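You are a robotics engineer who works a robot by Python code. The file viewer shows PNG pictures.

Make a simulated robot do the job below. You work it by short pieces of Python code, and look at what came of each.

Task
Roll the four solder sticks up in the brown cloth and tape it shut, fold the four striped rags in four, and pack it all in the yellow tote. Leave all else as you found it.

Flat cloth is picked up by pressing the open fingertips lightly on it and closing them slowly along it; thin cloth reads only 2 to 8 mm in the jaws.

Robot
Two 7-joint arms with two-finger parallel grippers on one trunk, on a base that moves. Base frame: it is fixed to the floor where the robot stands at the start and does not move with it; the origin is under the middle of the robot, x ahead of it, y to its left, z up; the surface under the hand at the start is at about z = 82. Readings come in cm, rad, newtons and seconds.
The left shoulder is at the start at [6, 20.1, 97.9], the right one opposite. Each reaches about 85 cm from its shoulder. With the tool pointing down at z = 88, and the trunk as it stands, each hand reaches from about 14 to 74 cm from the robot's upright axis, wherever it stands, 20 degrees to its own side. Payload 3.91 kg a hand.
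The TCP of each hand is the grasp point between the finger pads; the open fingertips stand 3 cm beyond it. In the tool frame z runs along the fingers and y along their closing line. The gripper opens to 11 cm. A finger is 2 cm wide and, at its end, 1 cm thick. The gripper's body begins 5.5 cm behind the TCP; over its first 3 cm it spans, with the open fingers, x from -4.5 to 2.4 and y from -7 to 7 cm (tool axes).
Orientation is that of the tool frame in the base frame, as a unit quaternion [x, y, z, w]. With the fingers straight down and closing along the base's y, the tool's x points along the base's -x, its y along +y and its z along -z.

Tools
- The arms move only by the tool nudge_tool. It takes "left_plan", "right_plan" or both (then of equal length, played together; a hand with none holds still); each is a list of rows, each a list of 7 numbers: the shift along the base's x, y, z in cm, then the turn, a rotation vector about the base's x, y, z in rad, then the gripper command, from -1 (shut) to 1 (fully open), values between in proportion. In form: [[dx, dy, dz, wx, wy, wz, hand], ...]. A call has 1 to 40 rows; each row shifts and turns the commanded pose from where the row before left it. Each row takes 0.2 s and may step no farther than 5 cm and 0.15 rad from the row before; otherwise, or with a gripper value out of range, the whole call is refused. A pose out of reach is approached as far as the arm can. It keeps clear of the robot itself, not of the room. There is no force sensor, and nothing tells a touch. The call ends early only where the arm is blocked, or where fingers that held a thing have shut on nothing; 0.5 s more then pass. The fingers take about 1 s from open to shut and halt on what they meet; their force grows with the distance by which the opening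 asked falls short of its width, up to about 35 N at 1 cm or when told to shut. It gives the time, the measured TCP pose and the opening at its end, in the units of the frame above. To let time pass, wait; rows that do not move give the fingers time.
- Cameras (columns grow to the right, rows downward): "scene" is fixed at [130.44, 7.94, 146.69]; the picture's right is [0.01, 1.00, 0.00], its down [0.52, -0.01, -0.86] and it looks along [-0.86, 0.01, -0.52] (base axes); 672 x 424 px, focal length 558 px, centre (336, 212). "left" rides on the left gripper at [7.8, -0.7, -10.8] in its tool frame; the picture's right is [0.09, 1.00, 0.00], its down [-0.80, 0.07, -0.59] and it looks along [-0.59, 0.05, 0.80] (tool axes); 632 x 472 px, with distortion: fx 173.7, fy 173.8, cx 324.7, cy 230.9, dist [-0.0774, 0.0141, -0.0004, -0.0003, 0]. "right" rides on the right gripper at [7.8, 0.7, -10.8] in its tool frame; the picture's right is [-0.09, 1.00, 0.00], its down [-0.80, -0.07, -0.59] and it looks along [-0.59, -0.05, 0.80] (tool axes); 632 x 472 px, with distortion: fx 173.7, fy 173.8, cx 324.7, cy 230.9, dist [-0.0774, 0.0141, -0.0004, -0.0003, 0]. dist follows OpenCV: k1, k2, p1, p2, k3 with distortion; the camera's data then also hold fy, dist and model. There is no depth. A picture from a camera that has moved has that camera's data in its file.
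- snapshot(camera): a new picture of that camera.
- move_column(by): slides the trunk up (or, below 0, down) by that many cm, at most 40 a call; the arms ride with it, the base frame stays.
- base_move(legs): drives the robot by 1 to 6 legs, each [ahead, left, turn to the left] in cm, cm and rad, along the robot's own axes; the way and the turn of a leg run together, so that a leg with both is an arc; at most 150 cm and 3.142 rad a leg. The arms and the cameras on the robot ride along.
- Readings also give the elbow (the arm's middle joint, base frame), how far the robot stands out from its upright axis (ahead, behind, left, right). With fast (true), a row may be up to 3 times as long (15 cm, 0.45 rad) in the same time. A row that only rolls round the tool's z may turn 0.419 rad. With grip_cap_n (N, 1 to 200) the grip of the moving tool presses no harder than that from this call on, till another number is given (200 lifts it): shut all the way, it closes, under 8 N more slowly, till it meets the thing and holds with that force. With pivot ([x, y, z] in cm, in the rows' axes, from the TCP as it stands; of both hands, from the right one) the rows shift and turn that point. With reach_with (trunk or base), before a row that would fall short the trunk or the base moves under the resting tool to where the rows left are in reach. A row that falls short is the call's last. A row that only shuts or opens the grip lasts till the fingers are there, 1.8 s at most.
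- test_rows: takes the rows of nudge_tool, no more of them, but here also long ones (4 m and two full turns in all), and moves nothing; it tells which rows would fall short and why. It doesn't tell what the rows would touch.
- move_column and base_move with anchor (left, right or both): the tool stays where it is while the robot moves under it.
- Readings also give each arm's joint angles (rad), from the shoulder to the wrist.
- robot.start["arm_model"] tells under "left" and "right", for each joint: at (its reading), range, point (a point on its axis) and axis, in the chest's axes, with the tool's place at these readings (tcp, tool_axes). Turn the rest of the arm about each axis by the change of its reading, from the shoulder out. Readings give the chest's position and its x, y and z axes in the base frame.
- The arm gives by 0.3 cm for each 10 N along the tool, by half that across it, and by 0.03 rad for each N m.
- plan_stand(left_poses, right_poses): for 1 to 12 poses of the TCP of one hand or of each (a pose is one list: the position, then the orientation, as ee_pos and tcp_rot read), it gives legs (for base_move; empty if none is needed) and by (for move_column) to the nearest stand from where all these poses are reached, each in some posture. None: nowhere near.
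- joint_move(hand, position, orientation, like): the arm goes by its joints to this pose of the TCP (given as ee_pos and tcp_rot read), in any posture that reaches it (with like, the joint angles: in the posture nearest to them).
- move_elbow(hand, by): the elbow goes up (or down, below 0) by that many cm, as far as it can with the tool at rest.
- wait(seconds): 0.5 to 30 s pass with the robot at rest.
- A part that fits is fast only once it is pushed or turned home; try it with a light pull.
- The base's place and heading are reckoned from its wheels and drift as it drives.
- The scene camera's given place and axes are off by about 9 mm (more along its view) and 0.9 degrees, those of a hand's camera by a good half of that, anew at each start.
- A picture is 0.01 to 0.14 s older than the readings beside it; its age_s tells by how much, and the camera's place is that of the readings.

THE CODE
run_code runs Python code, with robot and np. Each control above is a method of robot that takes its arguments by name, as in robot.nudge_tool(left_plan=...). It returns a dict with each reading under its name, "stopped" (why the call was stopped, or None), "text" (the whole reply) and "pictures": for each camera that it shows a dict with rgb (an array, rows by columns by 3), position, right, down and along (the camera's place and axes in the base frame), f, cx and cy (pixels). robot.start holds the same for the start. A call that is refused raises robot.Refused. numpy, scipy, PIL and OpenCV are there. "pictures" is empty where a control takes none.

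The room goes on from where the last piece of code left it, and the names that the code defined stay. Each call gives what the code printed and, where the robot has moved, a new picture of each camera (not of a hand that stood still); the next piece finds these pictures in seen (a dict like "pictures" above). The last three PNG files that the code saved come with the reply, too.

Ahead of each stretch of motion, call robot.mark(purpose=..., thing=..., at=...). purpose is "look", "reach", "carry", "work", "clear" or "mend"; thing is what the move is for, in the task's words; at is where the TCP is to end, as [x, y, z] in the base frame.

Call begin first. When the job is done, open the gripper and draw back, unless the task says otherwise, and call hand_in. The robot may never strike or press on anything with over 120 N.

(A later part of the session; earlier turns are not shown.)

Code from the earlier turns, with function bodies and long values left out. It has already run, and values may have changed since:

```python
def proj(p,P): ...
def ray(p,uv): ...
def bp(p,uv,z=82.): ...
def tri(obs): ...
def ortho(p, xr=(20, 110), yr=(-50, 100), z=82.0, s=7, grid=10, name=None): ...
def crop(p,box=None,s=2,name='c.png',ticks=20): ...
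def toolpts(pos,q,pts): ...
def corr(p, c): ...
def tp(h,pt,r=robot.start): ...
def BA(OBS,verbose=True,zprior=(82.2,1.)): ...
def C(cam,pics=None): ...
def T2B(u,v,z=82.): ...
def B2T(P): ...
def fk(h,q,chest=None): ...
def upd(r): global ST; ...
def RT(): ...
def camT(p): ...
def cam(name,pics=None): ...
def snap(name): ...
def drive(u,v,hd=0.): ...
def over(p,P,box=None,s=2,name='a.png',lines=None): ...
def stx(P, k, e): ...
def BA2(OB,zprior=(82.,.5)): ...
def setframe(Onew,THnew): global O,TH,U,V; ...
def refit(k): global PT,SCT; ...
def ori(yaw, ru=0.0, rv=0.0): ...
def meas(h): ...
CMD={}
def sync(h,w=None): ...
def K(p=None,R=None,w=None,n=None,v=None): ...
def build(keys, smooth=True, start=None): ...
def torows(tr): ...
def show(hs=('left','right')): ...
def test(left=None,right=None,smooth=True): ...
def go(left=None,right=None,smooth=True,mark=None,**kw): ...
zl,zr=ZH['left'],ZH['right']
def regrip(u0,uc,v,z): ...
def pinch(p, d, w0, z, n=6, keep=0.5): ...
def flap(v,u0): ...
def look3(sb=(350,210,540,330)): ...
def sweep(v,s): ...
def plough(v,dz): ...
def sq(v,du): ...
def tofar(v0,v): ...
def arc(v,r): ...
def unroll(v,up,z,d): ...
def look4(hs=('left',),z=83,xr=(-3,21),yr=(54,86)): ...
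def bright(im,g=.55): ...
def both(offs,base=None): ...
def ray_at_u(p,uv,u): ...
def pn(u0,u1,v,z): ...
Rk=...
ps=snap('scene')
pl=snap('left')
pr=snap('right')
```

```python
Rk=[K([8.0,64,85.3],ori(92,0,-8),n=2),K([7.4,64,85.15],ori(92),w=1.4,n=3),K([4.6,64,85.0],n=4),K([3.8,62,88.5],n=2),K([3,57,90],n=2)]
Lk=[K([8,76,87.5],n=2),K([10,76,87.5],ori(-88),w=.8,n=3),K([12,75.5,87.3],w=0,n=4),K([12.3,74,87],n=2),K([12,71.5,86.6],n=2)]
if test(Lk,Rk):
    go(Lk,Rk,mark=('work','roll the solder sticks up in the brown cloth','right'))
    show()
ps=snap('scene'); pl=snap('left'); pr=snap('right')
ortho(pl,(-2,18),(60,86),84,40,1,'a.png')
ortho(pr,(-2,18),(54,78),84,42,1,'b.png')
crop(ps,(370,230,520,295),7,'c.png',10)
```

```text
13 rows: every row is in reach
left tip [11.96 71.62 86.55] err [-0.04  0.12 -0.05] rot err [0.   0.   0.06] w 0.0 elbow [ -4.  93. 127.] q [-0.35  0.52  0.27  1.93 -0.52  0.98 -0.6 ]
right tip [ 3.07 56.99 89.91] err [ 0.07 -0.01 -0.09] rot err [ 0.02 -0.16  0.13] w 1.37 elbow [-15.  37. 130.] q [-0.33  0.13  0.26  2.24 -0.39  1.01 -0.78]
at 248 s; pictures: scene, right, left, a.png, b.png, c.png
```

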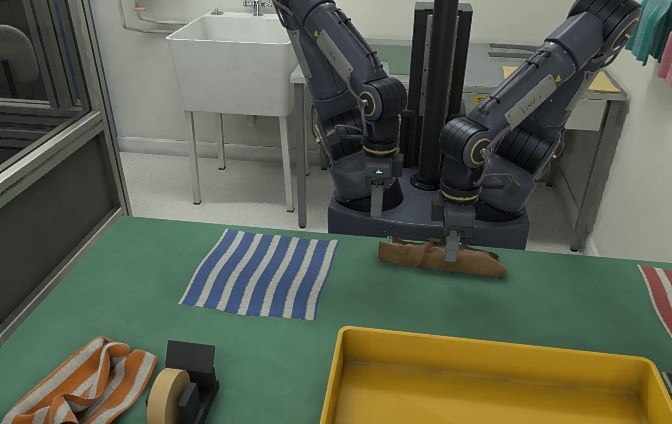

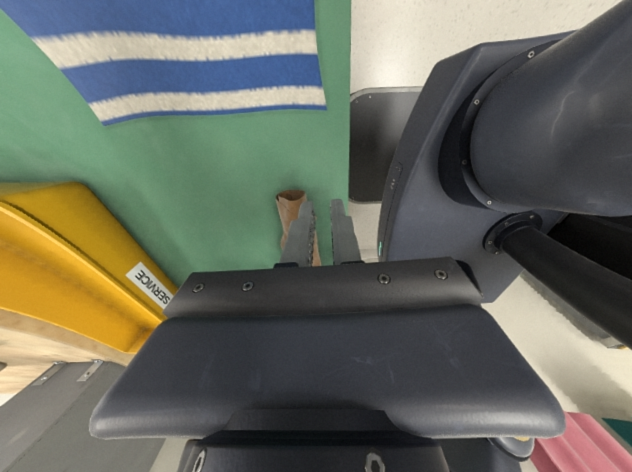

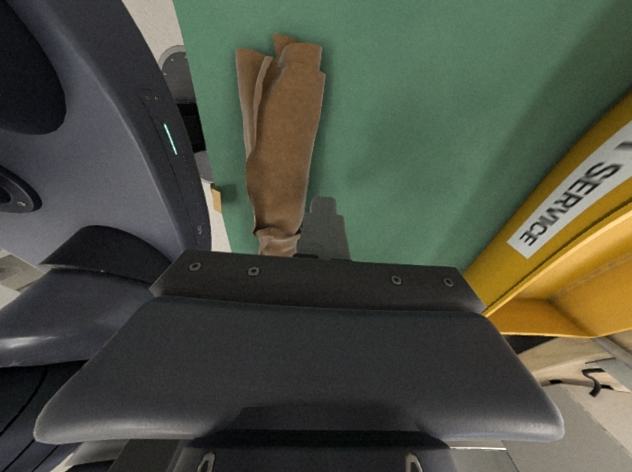

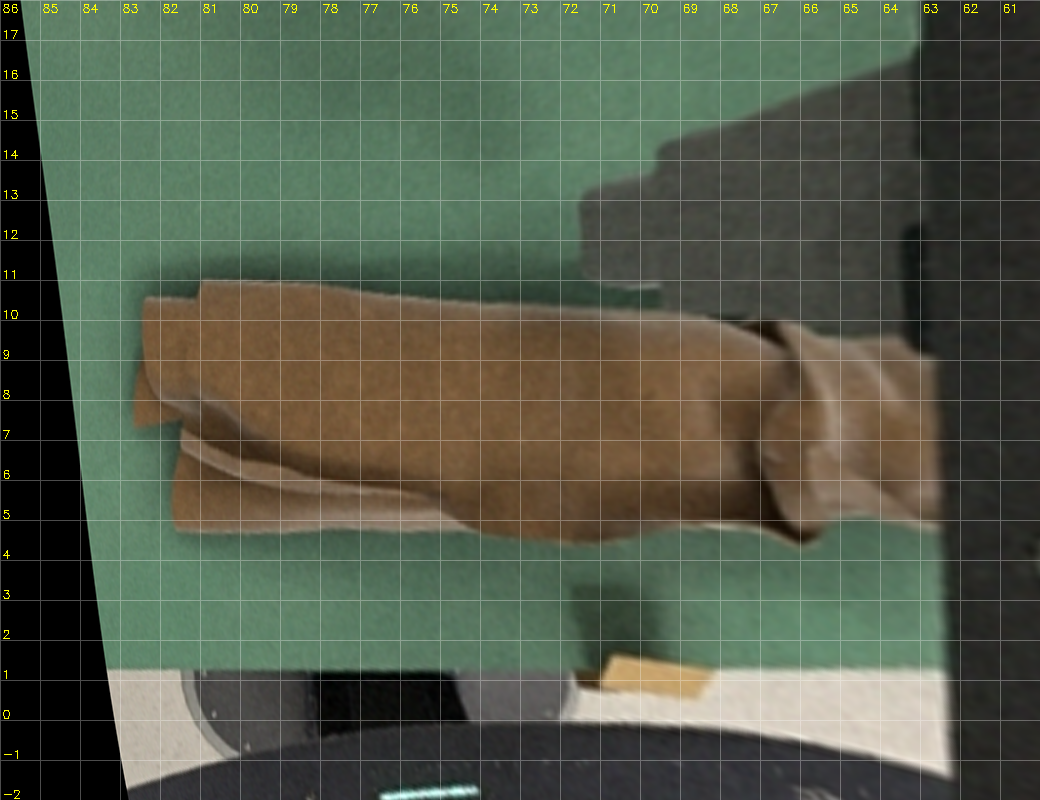

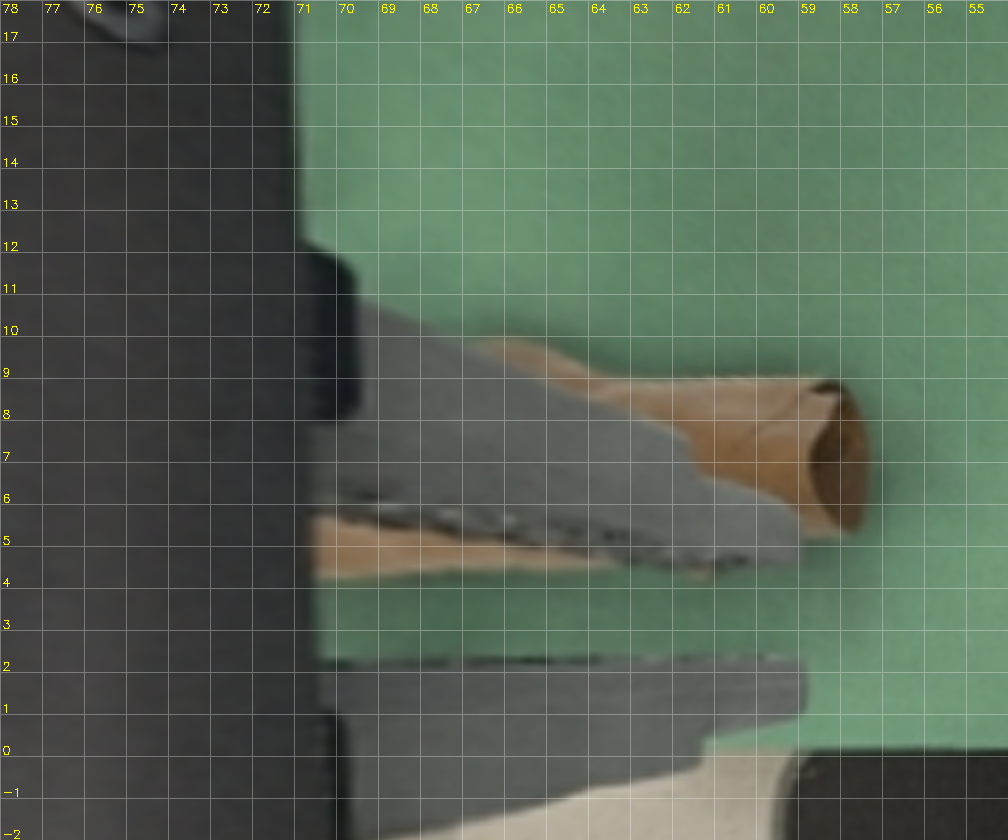

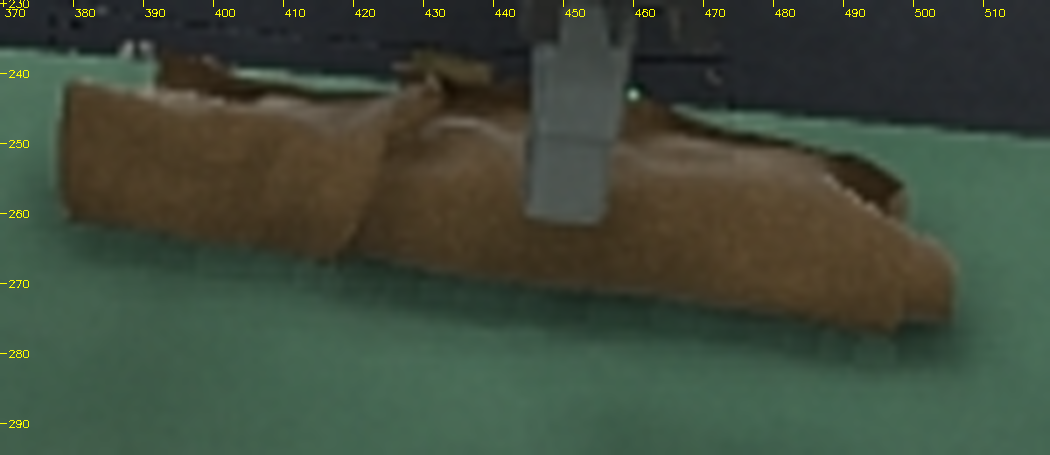

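```python
robot.mark(purpose='work',thing='the brown cloth roll',at=[round(float(x),1) for x in T2B(6.5,71.3,87.3)])
go([K([6.6,71.3,86.3],n=3),K([6.4,71.3,84.25],n=4)],None)
for z in (83.9,83.55,83.25):
    e=meas('left')[0][2]-CMD['left'][0][2]
    print('cmd',CMD['left'][0][2],'err',round(e,2))
    if e>.11: break
    go([K([6.4,71.3,z],n=1)],None)
show(['left'])
ps=snap('scene'); pl=snap('left'); pr=snap('right')
ortho(pl,(-2,18),(60,86),84,40,1,'a.png')
crop(pr,(240,160,360,275),8,'b.png',10)
crop(ps,(370,230,520,295),7,'c.png',10)
```

```text
cmd 84.25 err 0.73
left tip [ 6.49 71.27 84.98] err [ 0.09 -0.03  0.73] rot err [-0.26 -0.68 -0.03] w 0.0 elbow [ -5.  92. 128.] q [-0.41  0.47  0.28  2.11 -0.53  0.87 -0.46]
at 249 s; pictures: scene, left, a.png, b.png, c.png
```

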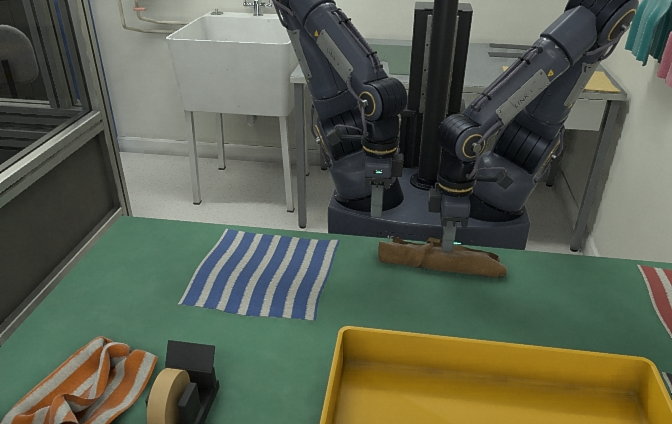

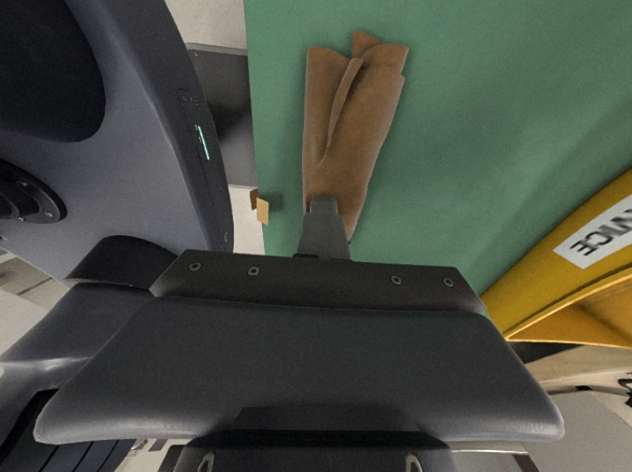

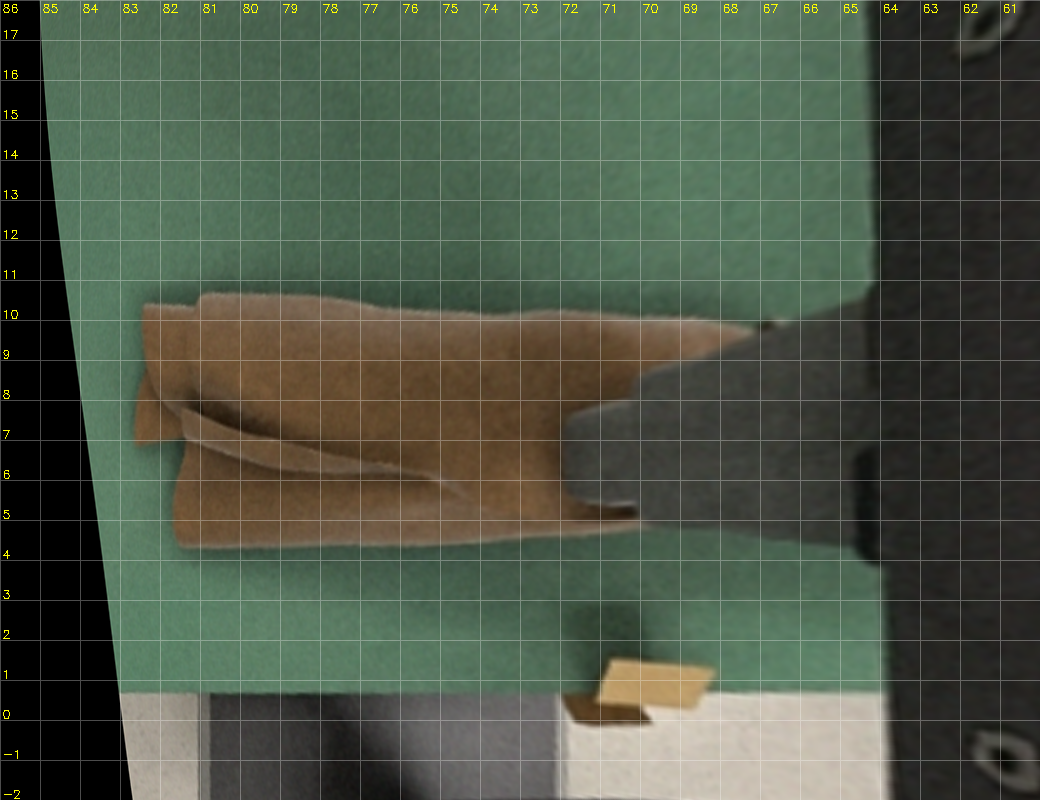

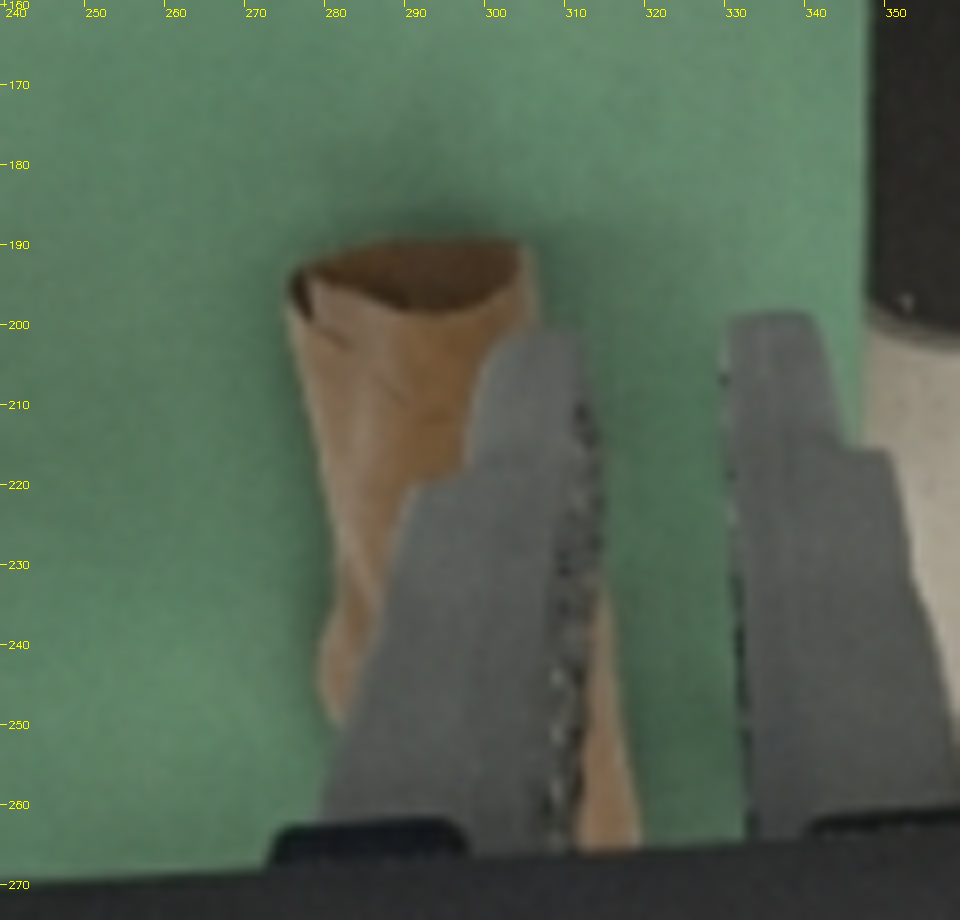

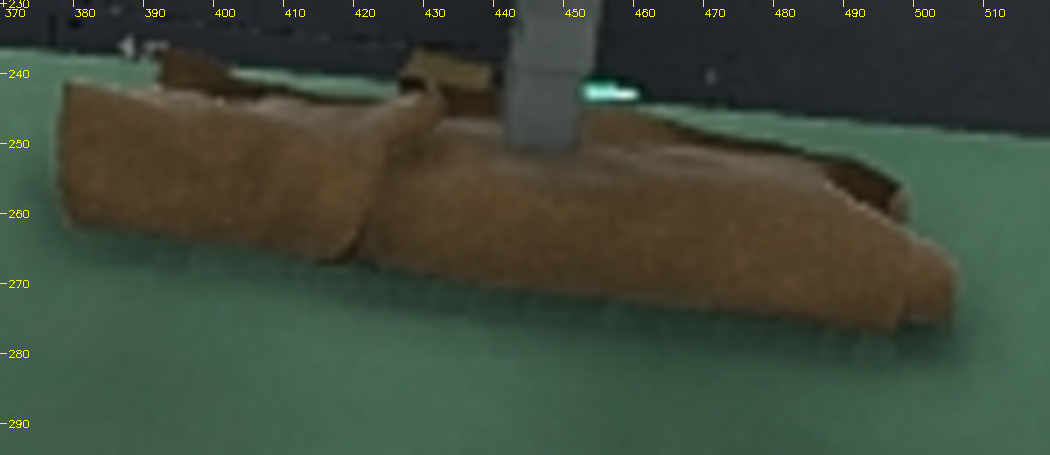

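```python
go([K([6.5,71.3,84.72],n=2),K([8.0,71.3,84.62],n=4),K([9.6,71.3,84.42],n=4),K(n=1)],None,smooth=False,mark=('work','the brown cloth roll'))
show(['left'])
ps=snap('scene'); pl=snap('left'); pr=snap('right')
ortho(pl,(-2,18),(60,86),84,40,1,'a.png')
crop(pr,(230,160,350,275),8,'b.png',10)
crop(ps,(370,230,520,295),7,'c.png',10)
```

```text
left tip [ 9.42 71.32 84.98] err [-0.18  0.02  0.56] rot err [-0.18  0.15 -0.03] w 0.0 elbow [ -4.  92. 128.] q [-0.37  0.52  0.27  2.01 -0.53  0.91 -0.53]
at 252 s; pictures: scene, left, a.png, b.png, c.png
```

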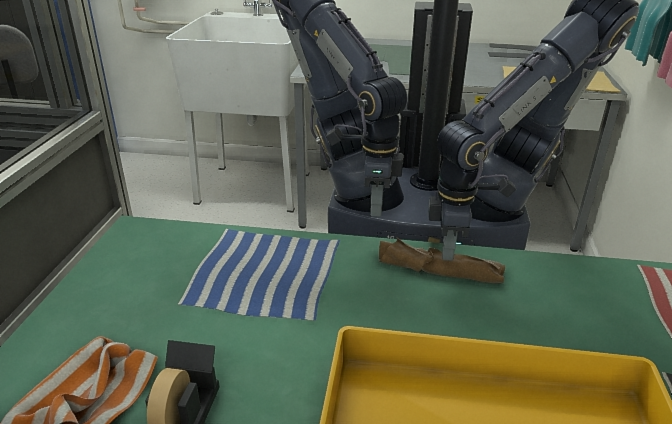

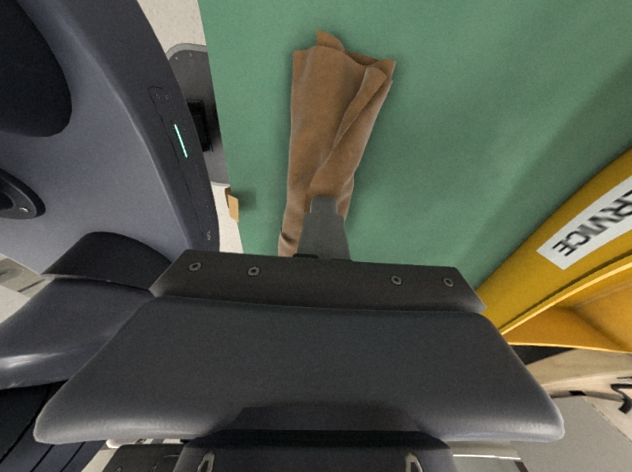

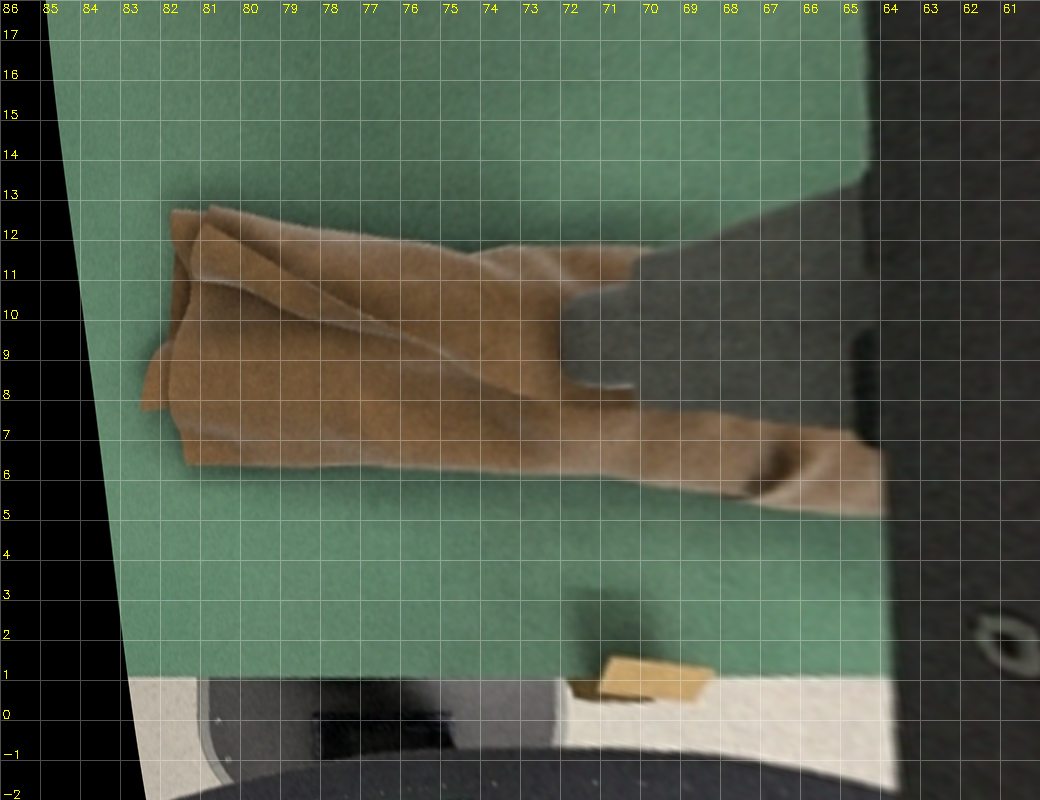

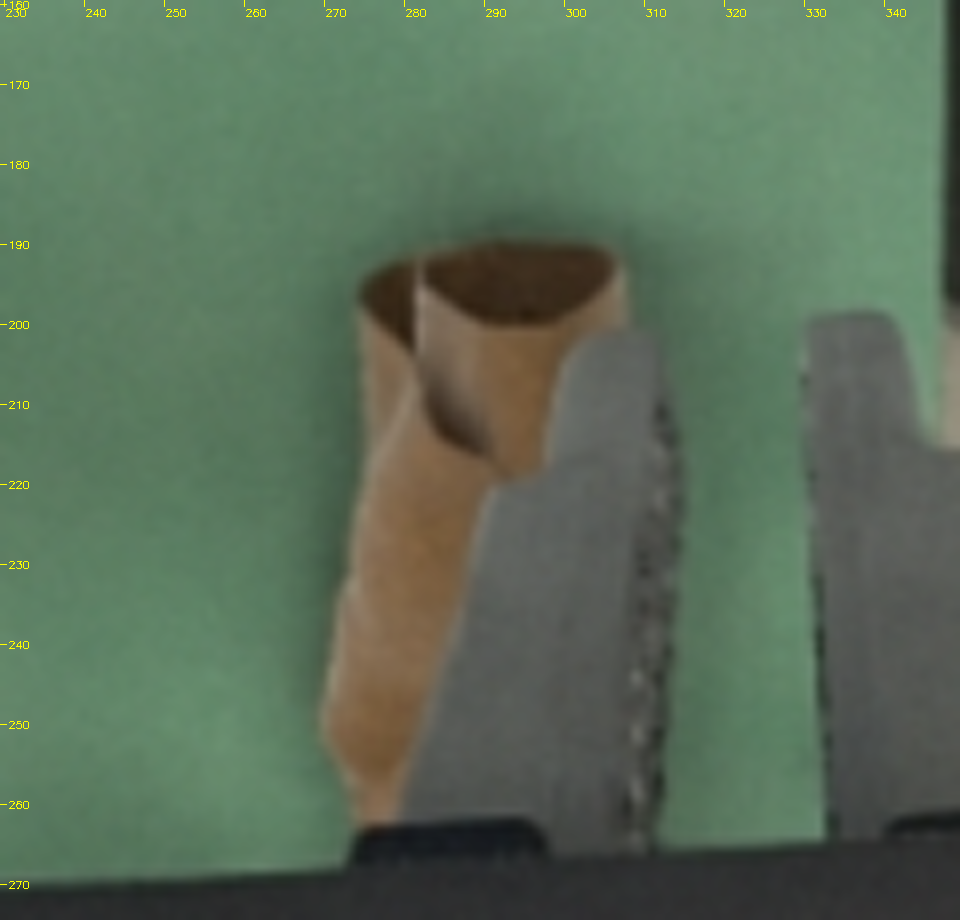

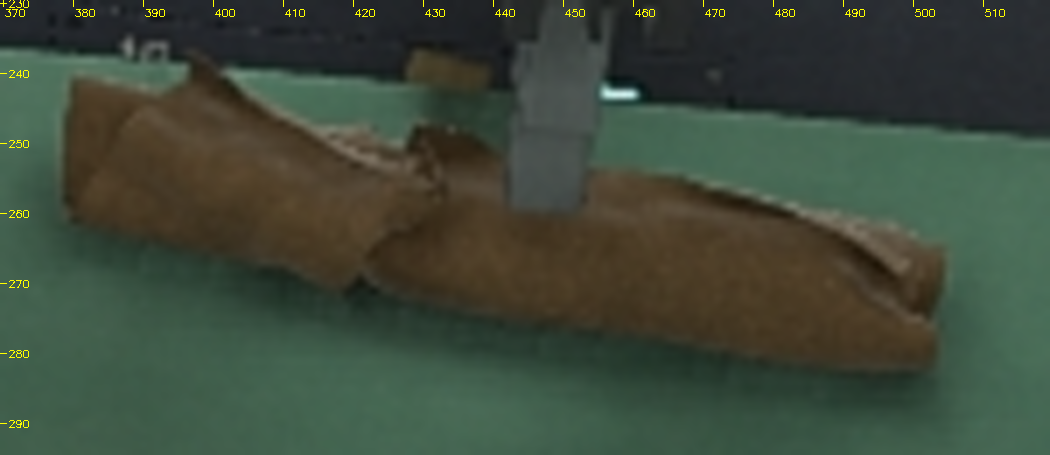

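```python
am=robot.start['arm_model']['right']
print([ (k, v) for k,v in am.items() if k!='joints'] if isinstance(am,dict) else type(am))
try:
    for j in am['joints']: print(j['range'])
except Exception as e: print(am)
for yaws in ([92,30,-30,-90],[92,150,210,270]):
    Lk=[K([9.6,71.3,87.5],n=2),K([14,76,90],n=3),K([16,80,91],n=3),K(n=1),K(n=1)]
    Rk=[K(n=2),K([3,58,90],ori(yaws[1])),K([2,62,89.5],ori(yaws[2])),K([1,69.3,86.5],ori(yaws[3]),w=2.4),K([1,69.3,82.3])]
    test(Lk,Rk)
```

```text
[('at', [-0.81507, 0.39689, -0.06423, 1.27566, -0.23021, 1.71042, 0.75102]), ('range', [[-2.25147, 2.25147], [-1.46608, 2.05949], [-2.56563, 2.56563], [0.03491, 2.6529], [-2.86234, 2.86234], [-2.00713, 2.00713], [-3.00197, 3.00197]]), ('point', [[5.9, -14.67, -15.1], [5.88, -20.2, 0.02], [8.55, -20.73, 9.78], [14.79, -21.97, 32.57], [22.04, -15.25, 33.97], [37.43, -0.95, 36.94], [37.43, -0.95, 29.94]]), ('axis', [[0.0012, 0.3434, -0.9392], [-0.7281, 0.6441, 0.2346], [0.2638, -0.0526, 0.9632], [-0.6861, 0.6917, 0.2257], [0.7255, 0.6738, 0.1401], [-0.6805, 0.7327, -0.0003], [0.001, 0.0005, -1.0]]), ('slides', [False, False, False, False, False, False, False]), ('tcp', [37.45, -0.94, 16.44]), ('tool_axes', [[-1.0, 0.0026, -0.001], [0.0026, 1.0, 0.0005], [0.001, 0.0005, -1.0]])]
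{'at': [-0.81507, 0.39689, -0.06423, 1.27566, -0.23021, 1.71042, 0.75102], 'range': [[-2.25147, 2.25147], [-1.46608, 2.05949], [-2.56563, 2.56563], [0.03491, 2.6529], [-2.86234, 2.86234], [-2.00713, 2.00713], [-3.00197, 3.00197]], 'point': [[5.9, -14.67, -15.1], [5.88, -20.2, 0.02], [8.55, -20.73, 9.78], [14.79, -21.97, 32.57], [22.04, -15.25, 33.97], [37.43, -0.95, 36.94], [37.43, -0.95, 29.94]], 'axis': [[0.0012, 0.3434, -0.9392], [-0.7281, 0.6441, 0.2346], [0.2638, -0.0526, 0.9632], [-0.6861, 0.6917, 0.2257], [0.7255, 0.6738, 0.1401], [-0.6805, 0.7327, -0.0003], [0.001, 0.0005, -1.0]], 'slides': [False, False, False, False, False, False, False], 'tcp': [37.45, -0.94, 16.44], 'tool_axes': [[-1.0, 0.0026, -0.001], [0.0026, 1.0, 0.0005], [0.001, 0.0005, -1.0]]}
31 rows: every row is in reach
30 rows: every row is in reach
at 255 s; pictures: scene
```

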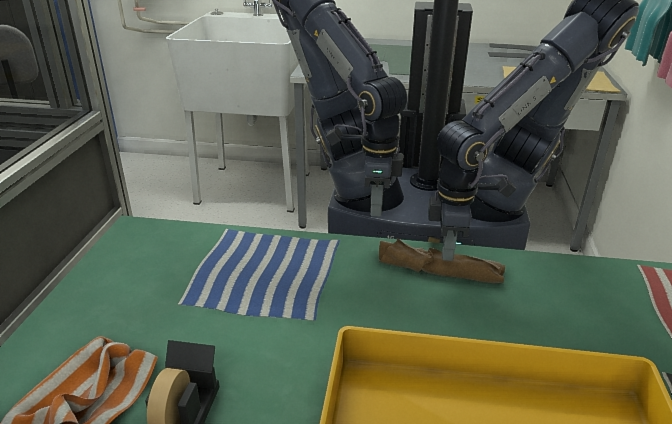

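```python
Lk=[K([9.6,71.3,87.5],n=2),K([13,75,89.5],n=3),K([14,77,90],n=3),K(n=1)]
Rk=[K(R=ori(78),n=2),K([3,58,90],ori(30)),K([2,63,89.5],ori(-30),w=2.4),K([1,69.3,86.3],ori(-90),w=2.4)]
if test(Lk,Rk):
    go(Lk,Rk,mark=('reach','tape'))
    show()
ps=snap('scene'); pl=snap('left'); pr=snap('right')
ortho(pl,(-4,16),(60,86),84,40,1,'a.png')
crop(pr,(260,150,400,275),7,'b.png',10)
crop(ps,(370,215,520,295),7,'c.png',10)
```

```text
27 rows: every row is in reach
left tip [13.94 77.13 89.96] err [-0.06  0.13 -0.04] rot err [0.   0.   0.06] w 0.0 elbow [ -7.  96. 128.] q [-0.23  0.4   0.26  1.89 -0.47  1.08 -0.79]
right tip [ 0.96 69.18 86.25] err [-0.04 -0.12 -0.05] rot err [-0.03  0.32  0.02] w 2.47 elbow [-10.  49. 130.] q [-0.92  0.46 -0.06  2.12 -0.26  0.85  2.65]
at 264 s; pictures: scene, right, left, a.png, b.png, c.png
```

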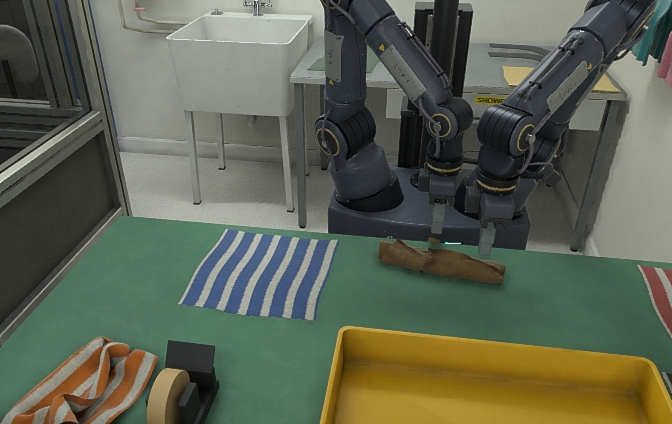

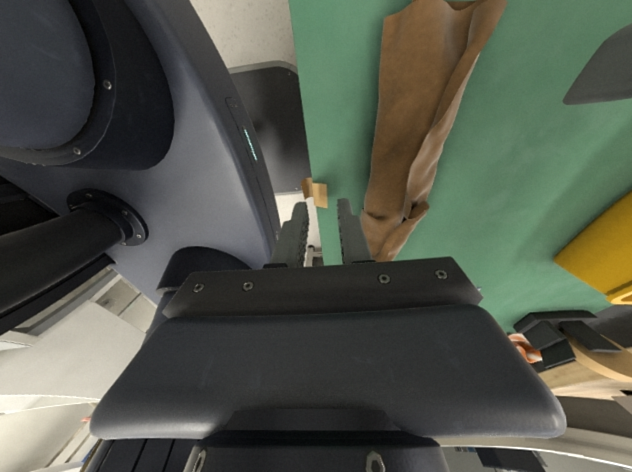

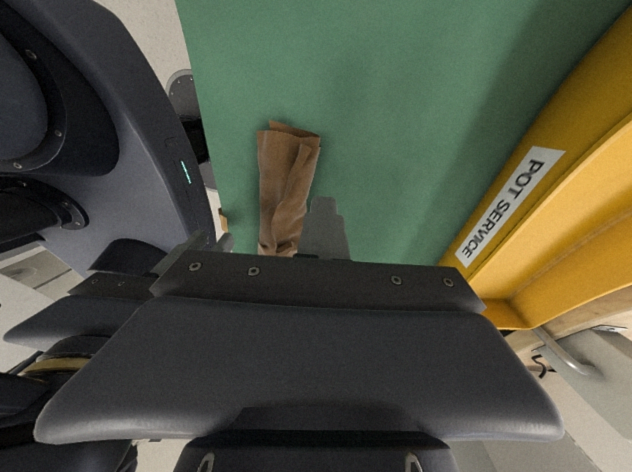

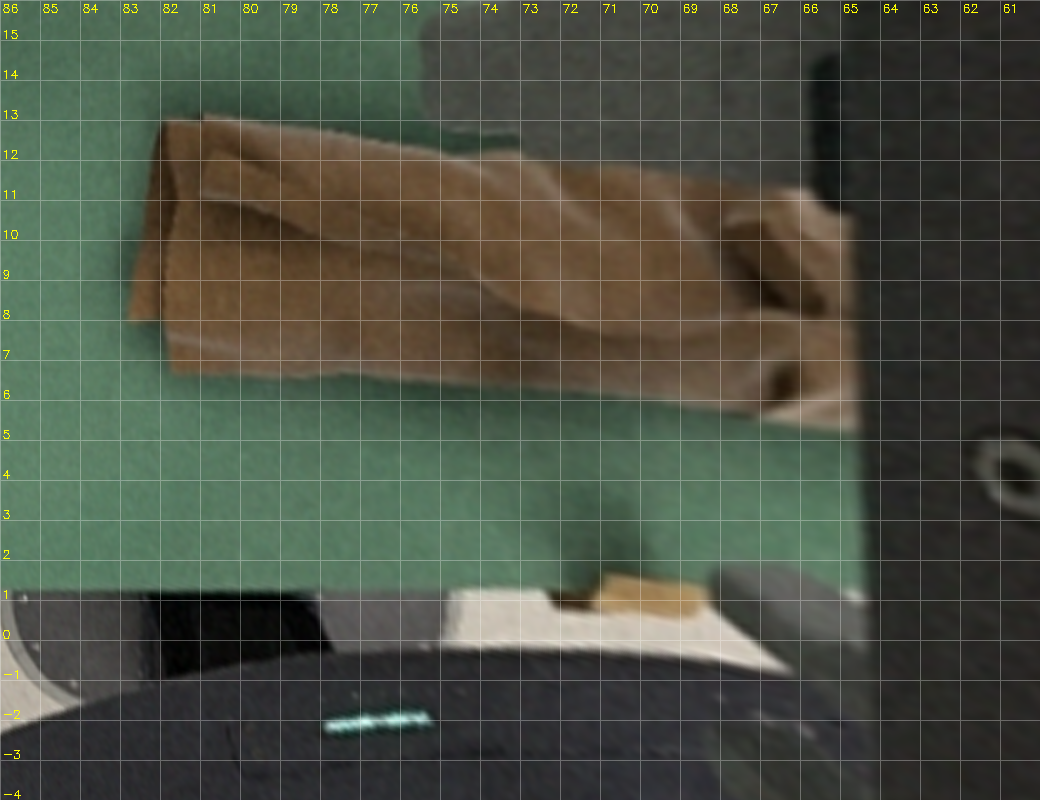

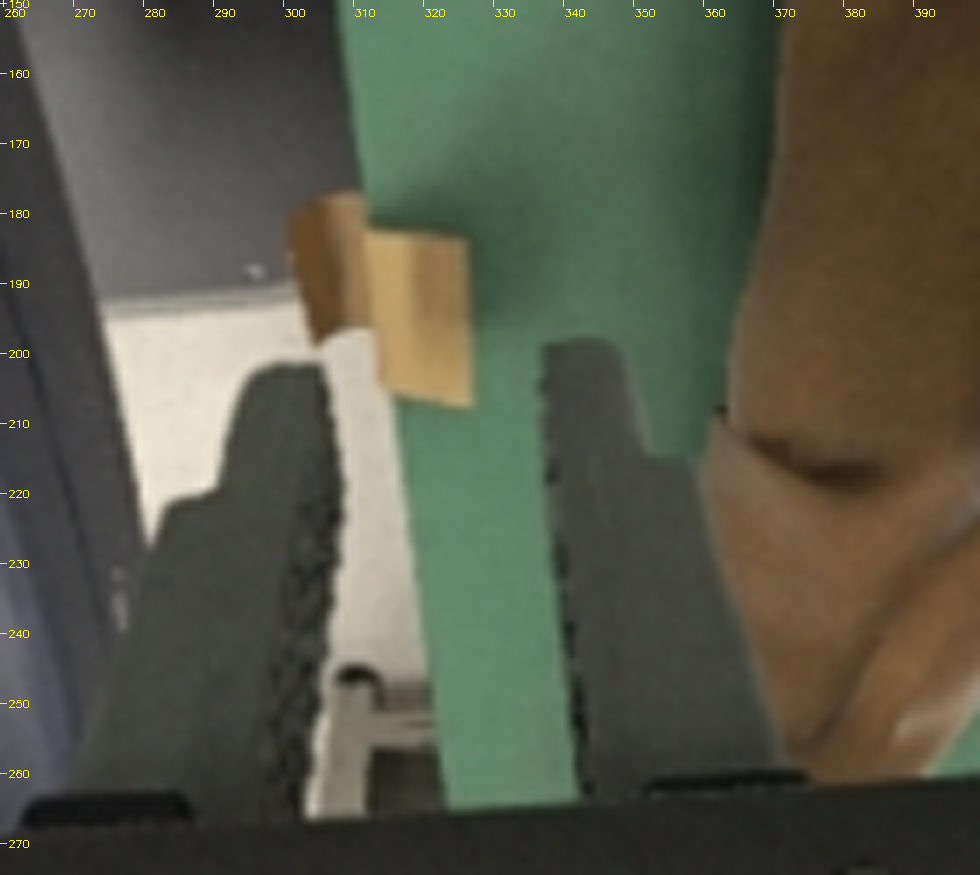

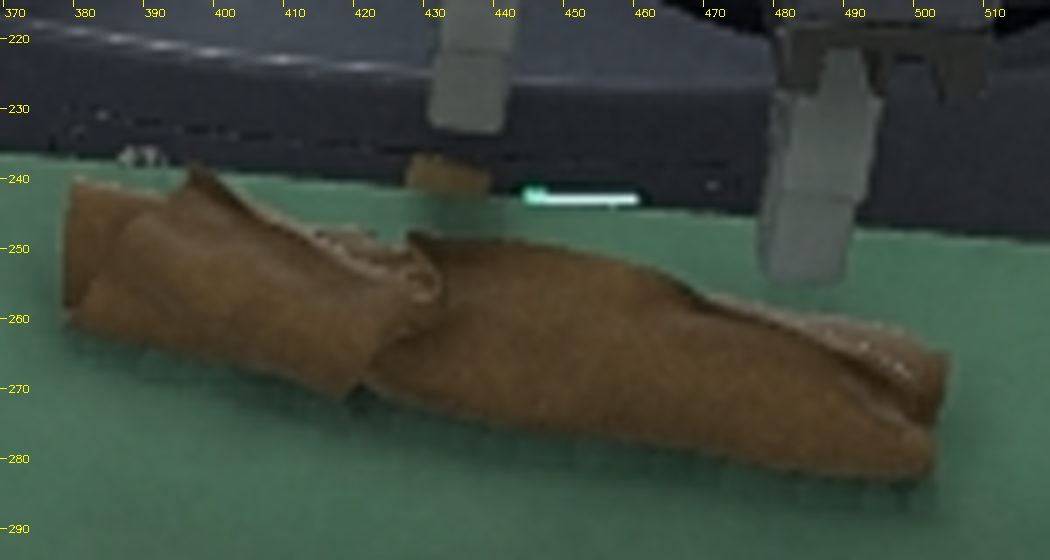

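```python
Rk=[K([1.0,69.35,83.4],n=2),K([1.0,69.35,82.3],n=2),K([0.6,69.35,82.3],w=1.6,n=2),K([0.4,69.35,82.4],w=1.2,n=1),K([0.0,69.35,83.0],w=0,n=4),K(n=2)]
go(None,Rk,smooth=False,mark=('reach','tape'))
show(['right'])
pr=snap('right'); crop(pr,(270,150,380,275),7,'a.png',10)
if meas('right')[2]>.05:
    go(None,[K([-1.6,69.35,83.2],n=3),K([-3.0,69.35,84.3],n=3),K([-3.0,69.35,88],n=3),K([-1.5,69.35,91],n=2)],mark=('carry','tape'))
    show(['right'])
ps=snap('scene'); pl=snap('left'); pr=snap('right')
crop(pr,(270,130,380,275),6,'b.png',10)
crop(ps,(400,190,480,260),11,'c.png',10)
```

```text
right tip [-0.08 69.26 82.84] err [-0.08 -0.09 -0.16] rot err [-0.29  0.55  0.02] w 0.14 elbow [ -9.  51. 130.] q [-0.94  0.54 -0.07  2.18 -0.28  0.72  2.68]
right tip [-1.56 69.26 90.96] err [-0.06 -0.09 -0.04] rot err [-0.29  0.55 -0.05] w 0.14 elbow [-13.  46. 131.] q [-1.01  0.34 -0.04  2.09 -0.21  1.02  2.68]
at 270 s; pictures: scene, right, a.png, b.png, c.png
```

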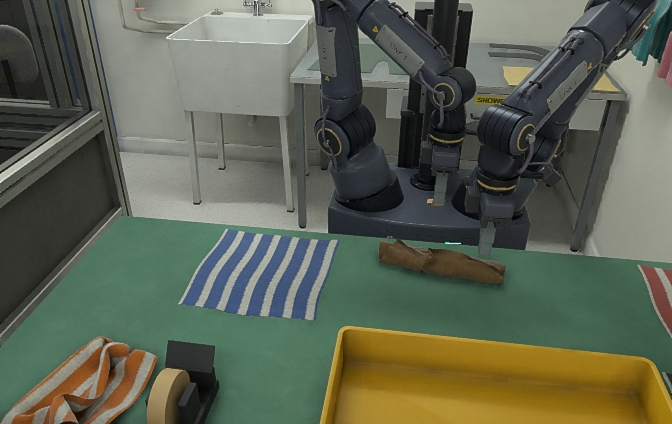

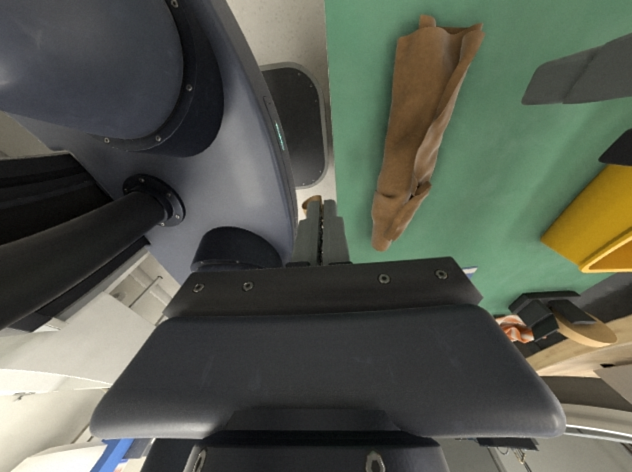

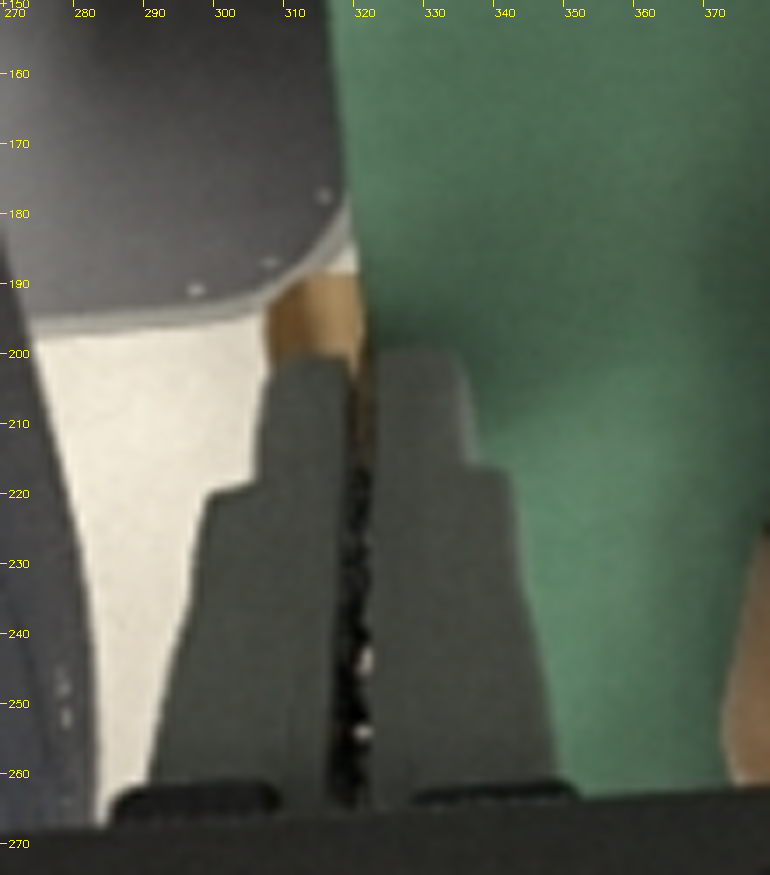

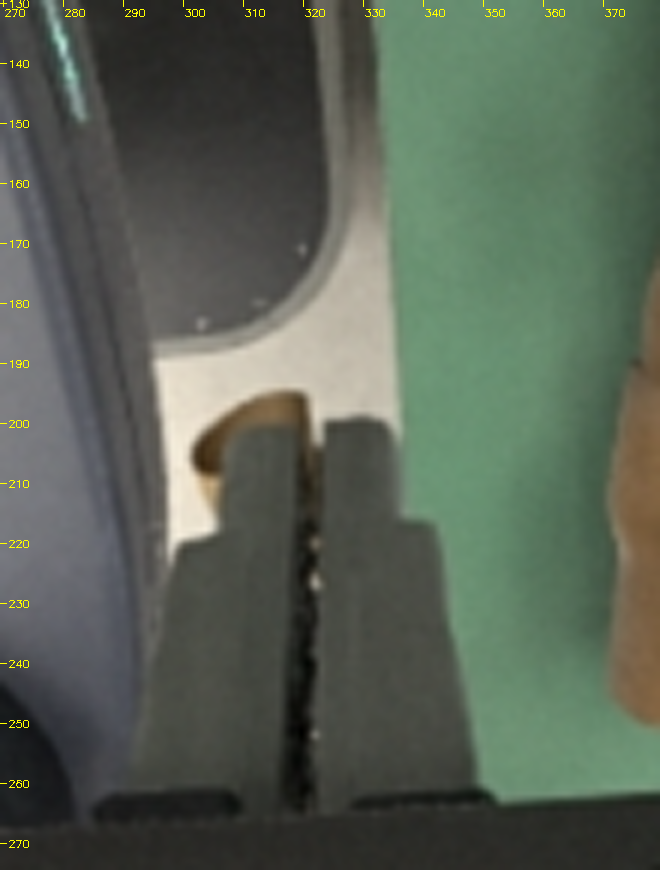

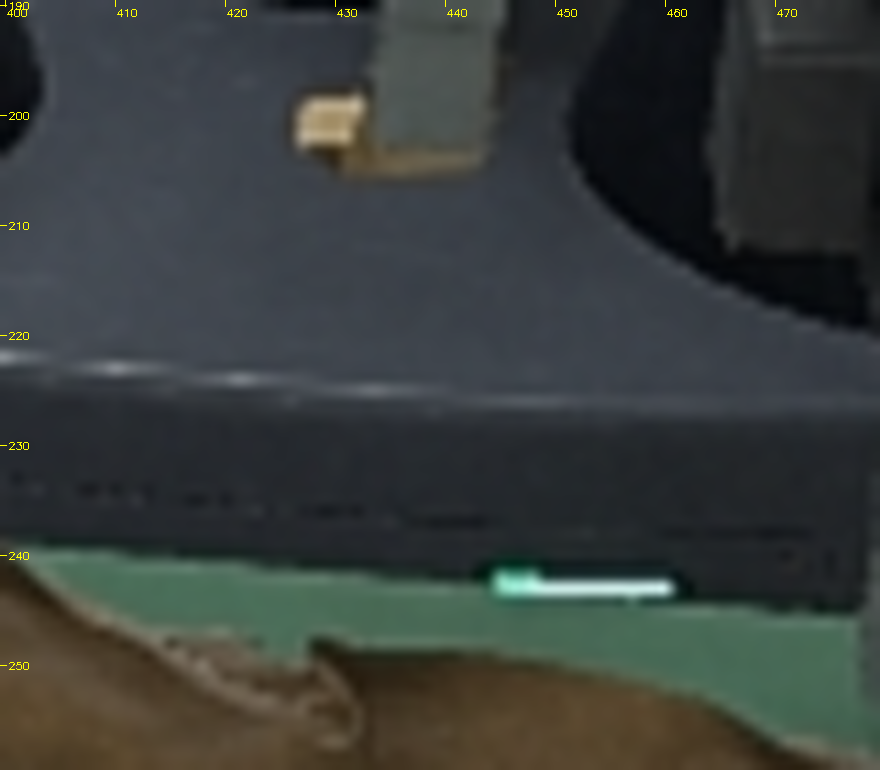

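```python
Lk=[K([19,84,88.5],ori(-90),n=4),K([22,84,87],n=2)]
Rk=[K([5,71,91],n=4),K([9.5,72.8,89.0],n=3)]
if test(Lk,Rk):
    go(Lk,Rk,mark=('carry','tape'))
    show()
ps=snap('scene'); pl=snap('left'); pr=snap('right')
print(proj(pl,np.array([[9.5,72.8,89.]])))
crop(pl,(120,150,300,330),5,'a.png',10)
crop(pr,(270,150,380,260),8,'b.png',10)
crop(ps,(420,215,500,290),11,'c.png',10)
```

```text
7 rows: every row is in reach
left tip [21.87 84.13 86.96] err [-0.13  0.13 -0.04] rot err [-0.32 -0.03 -0.05] w 0.0 elbow [ -2.  97. 126.] q [-0.04  0.53  0.2   1.7  -0.5   1.06 -1.08]
right tip [ 9.49 72.74 88.87] err [-0.01 -0.06 -0.13] rot err [0.22 0.26 0.11] w 0.14 elbow [ -7.  52. 129.] q [-0.85  0.6  -0.1   1.79 -0.23  1.01  2.48]
[[209.05 293.23]]
at 272 s; pictures: scene, right, left, a.png, b.png, c.png
```

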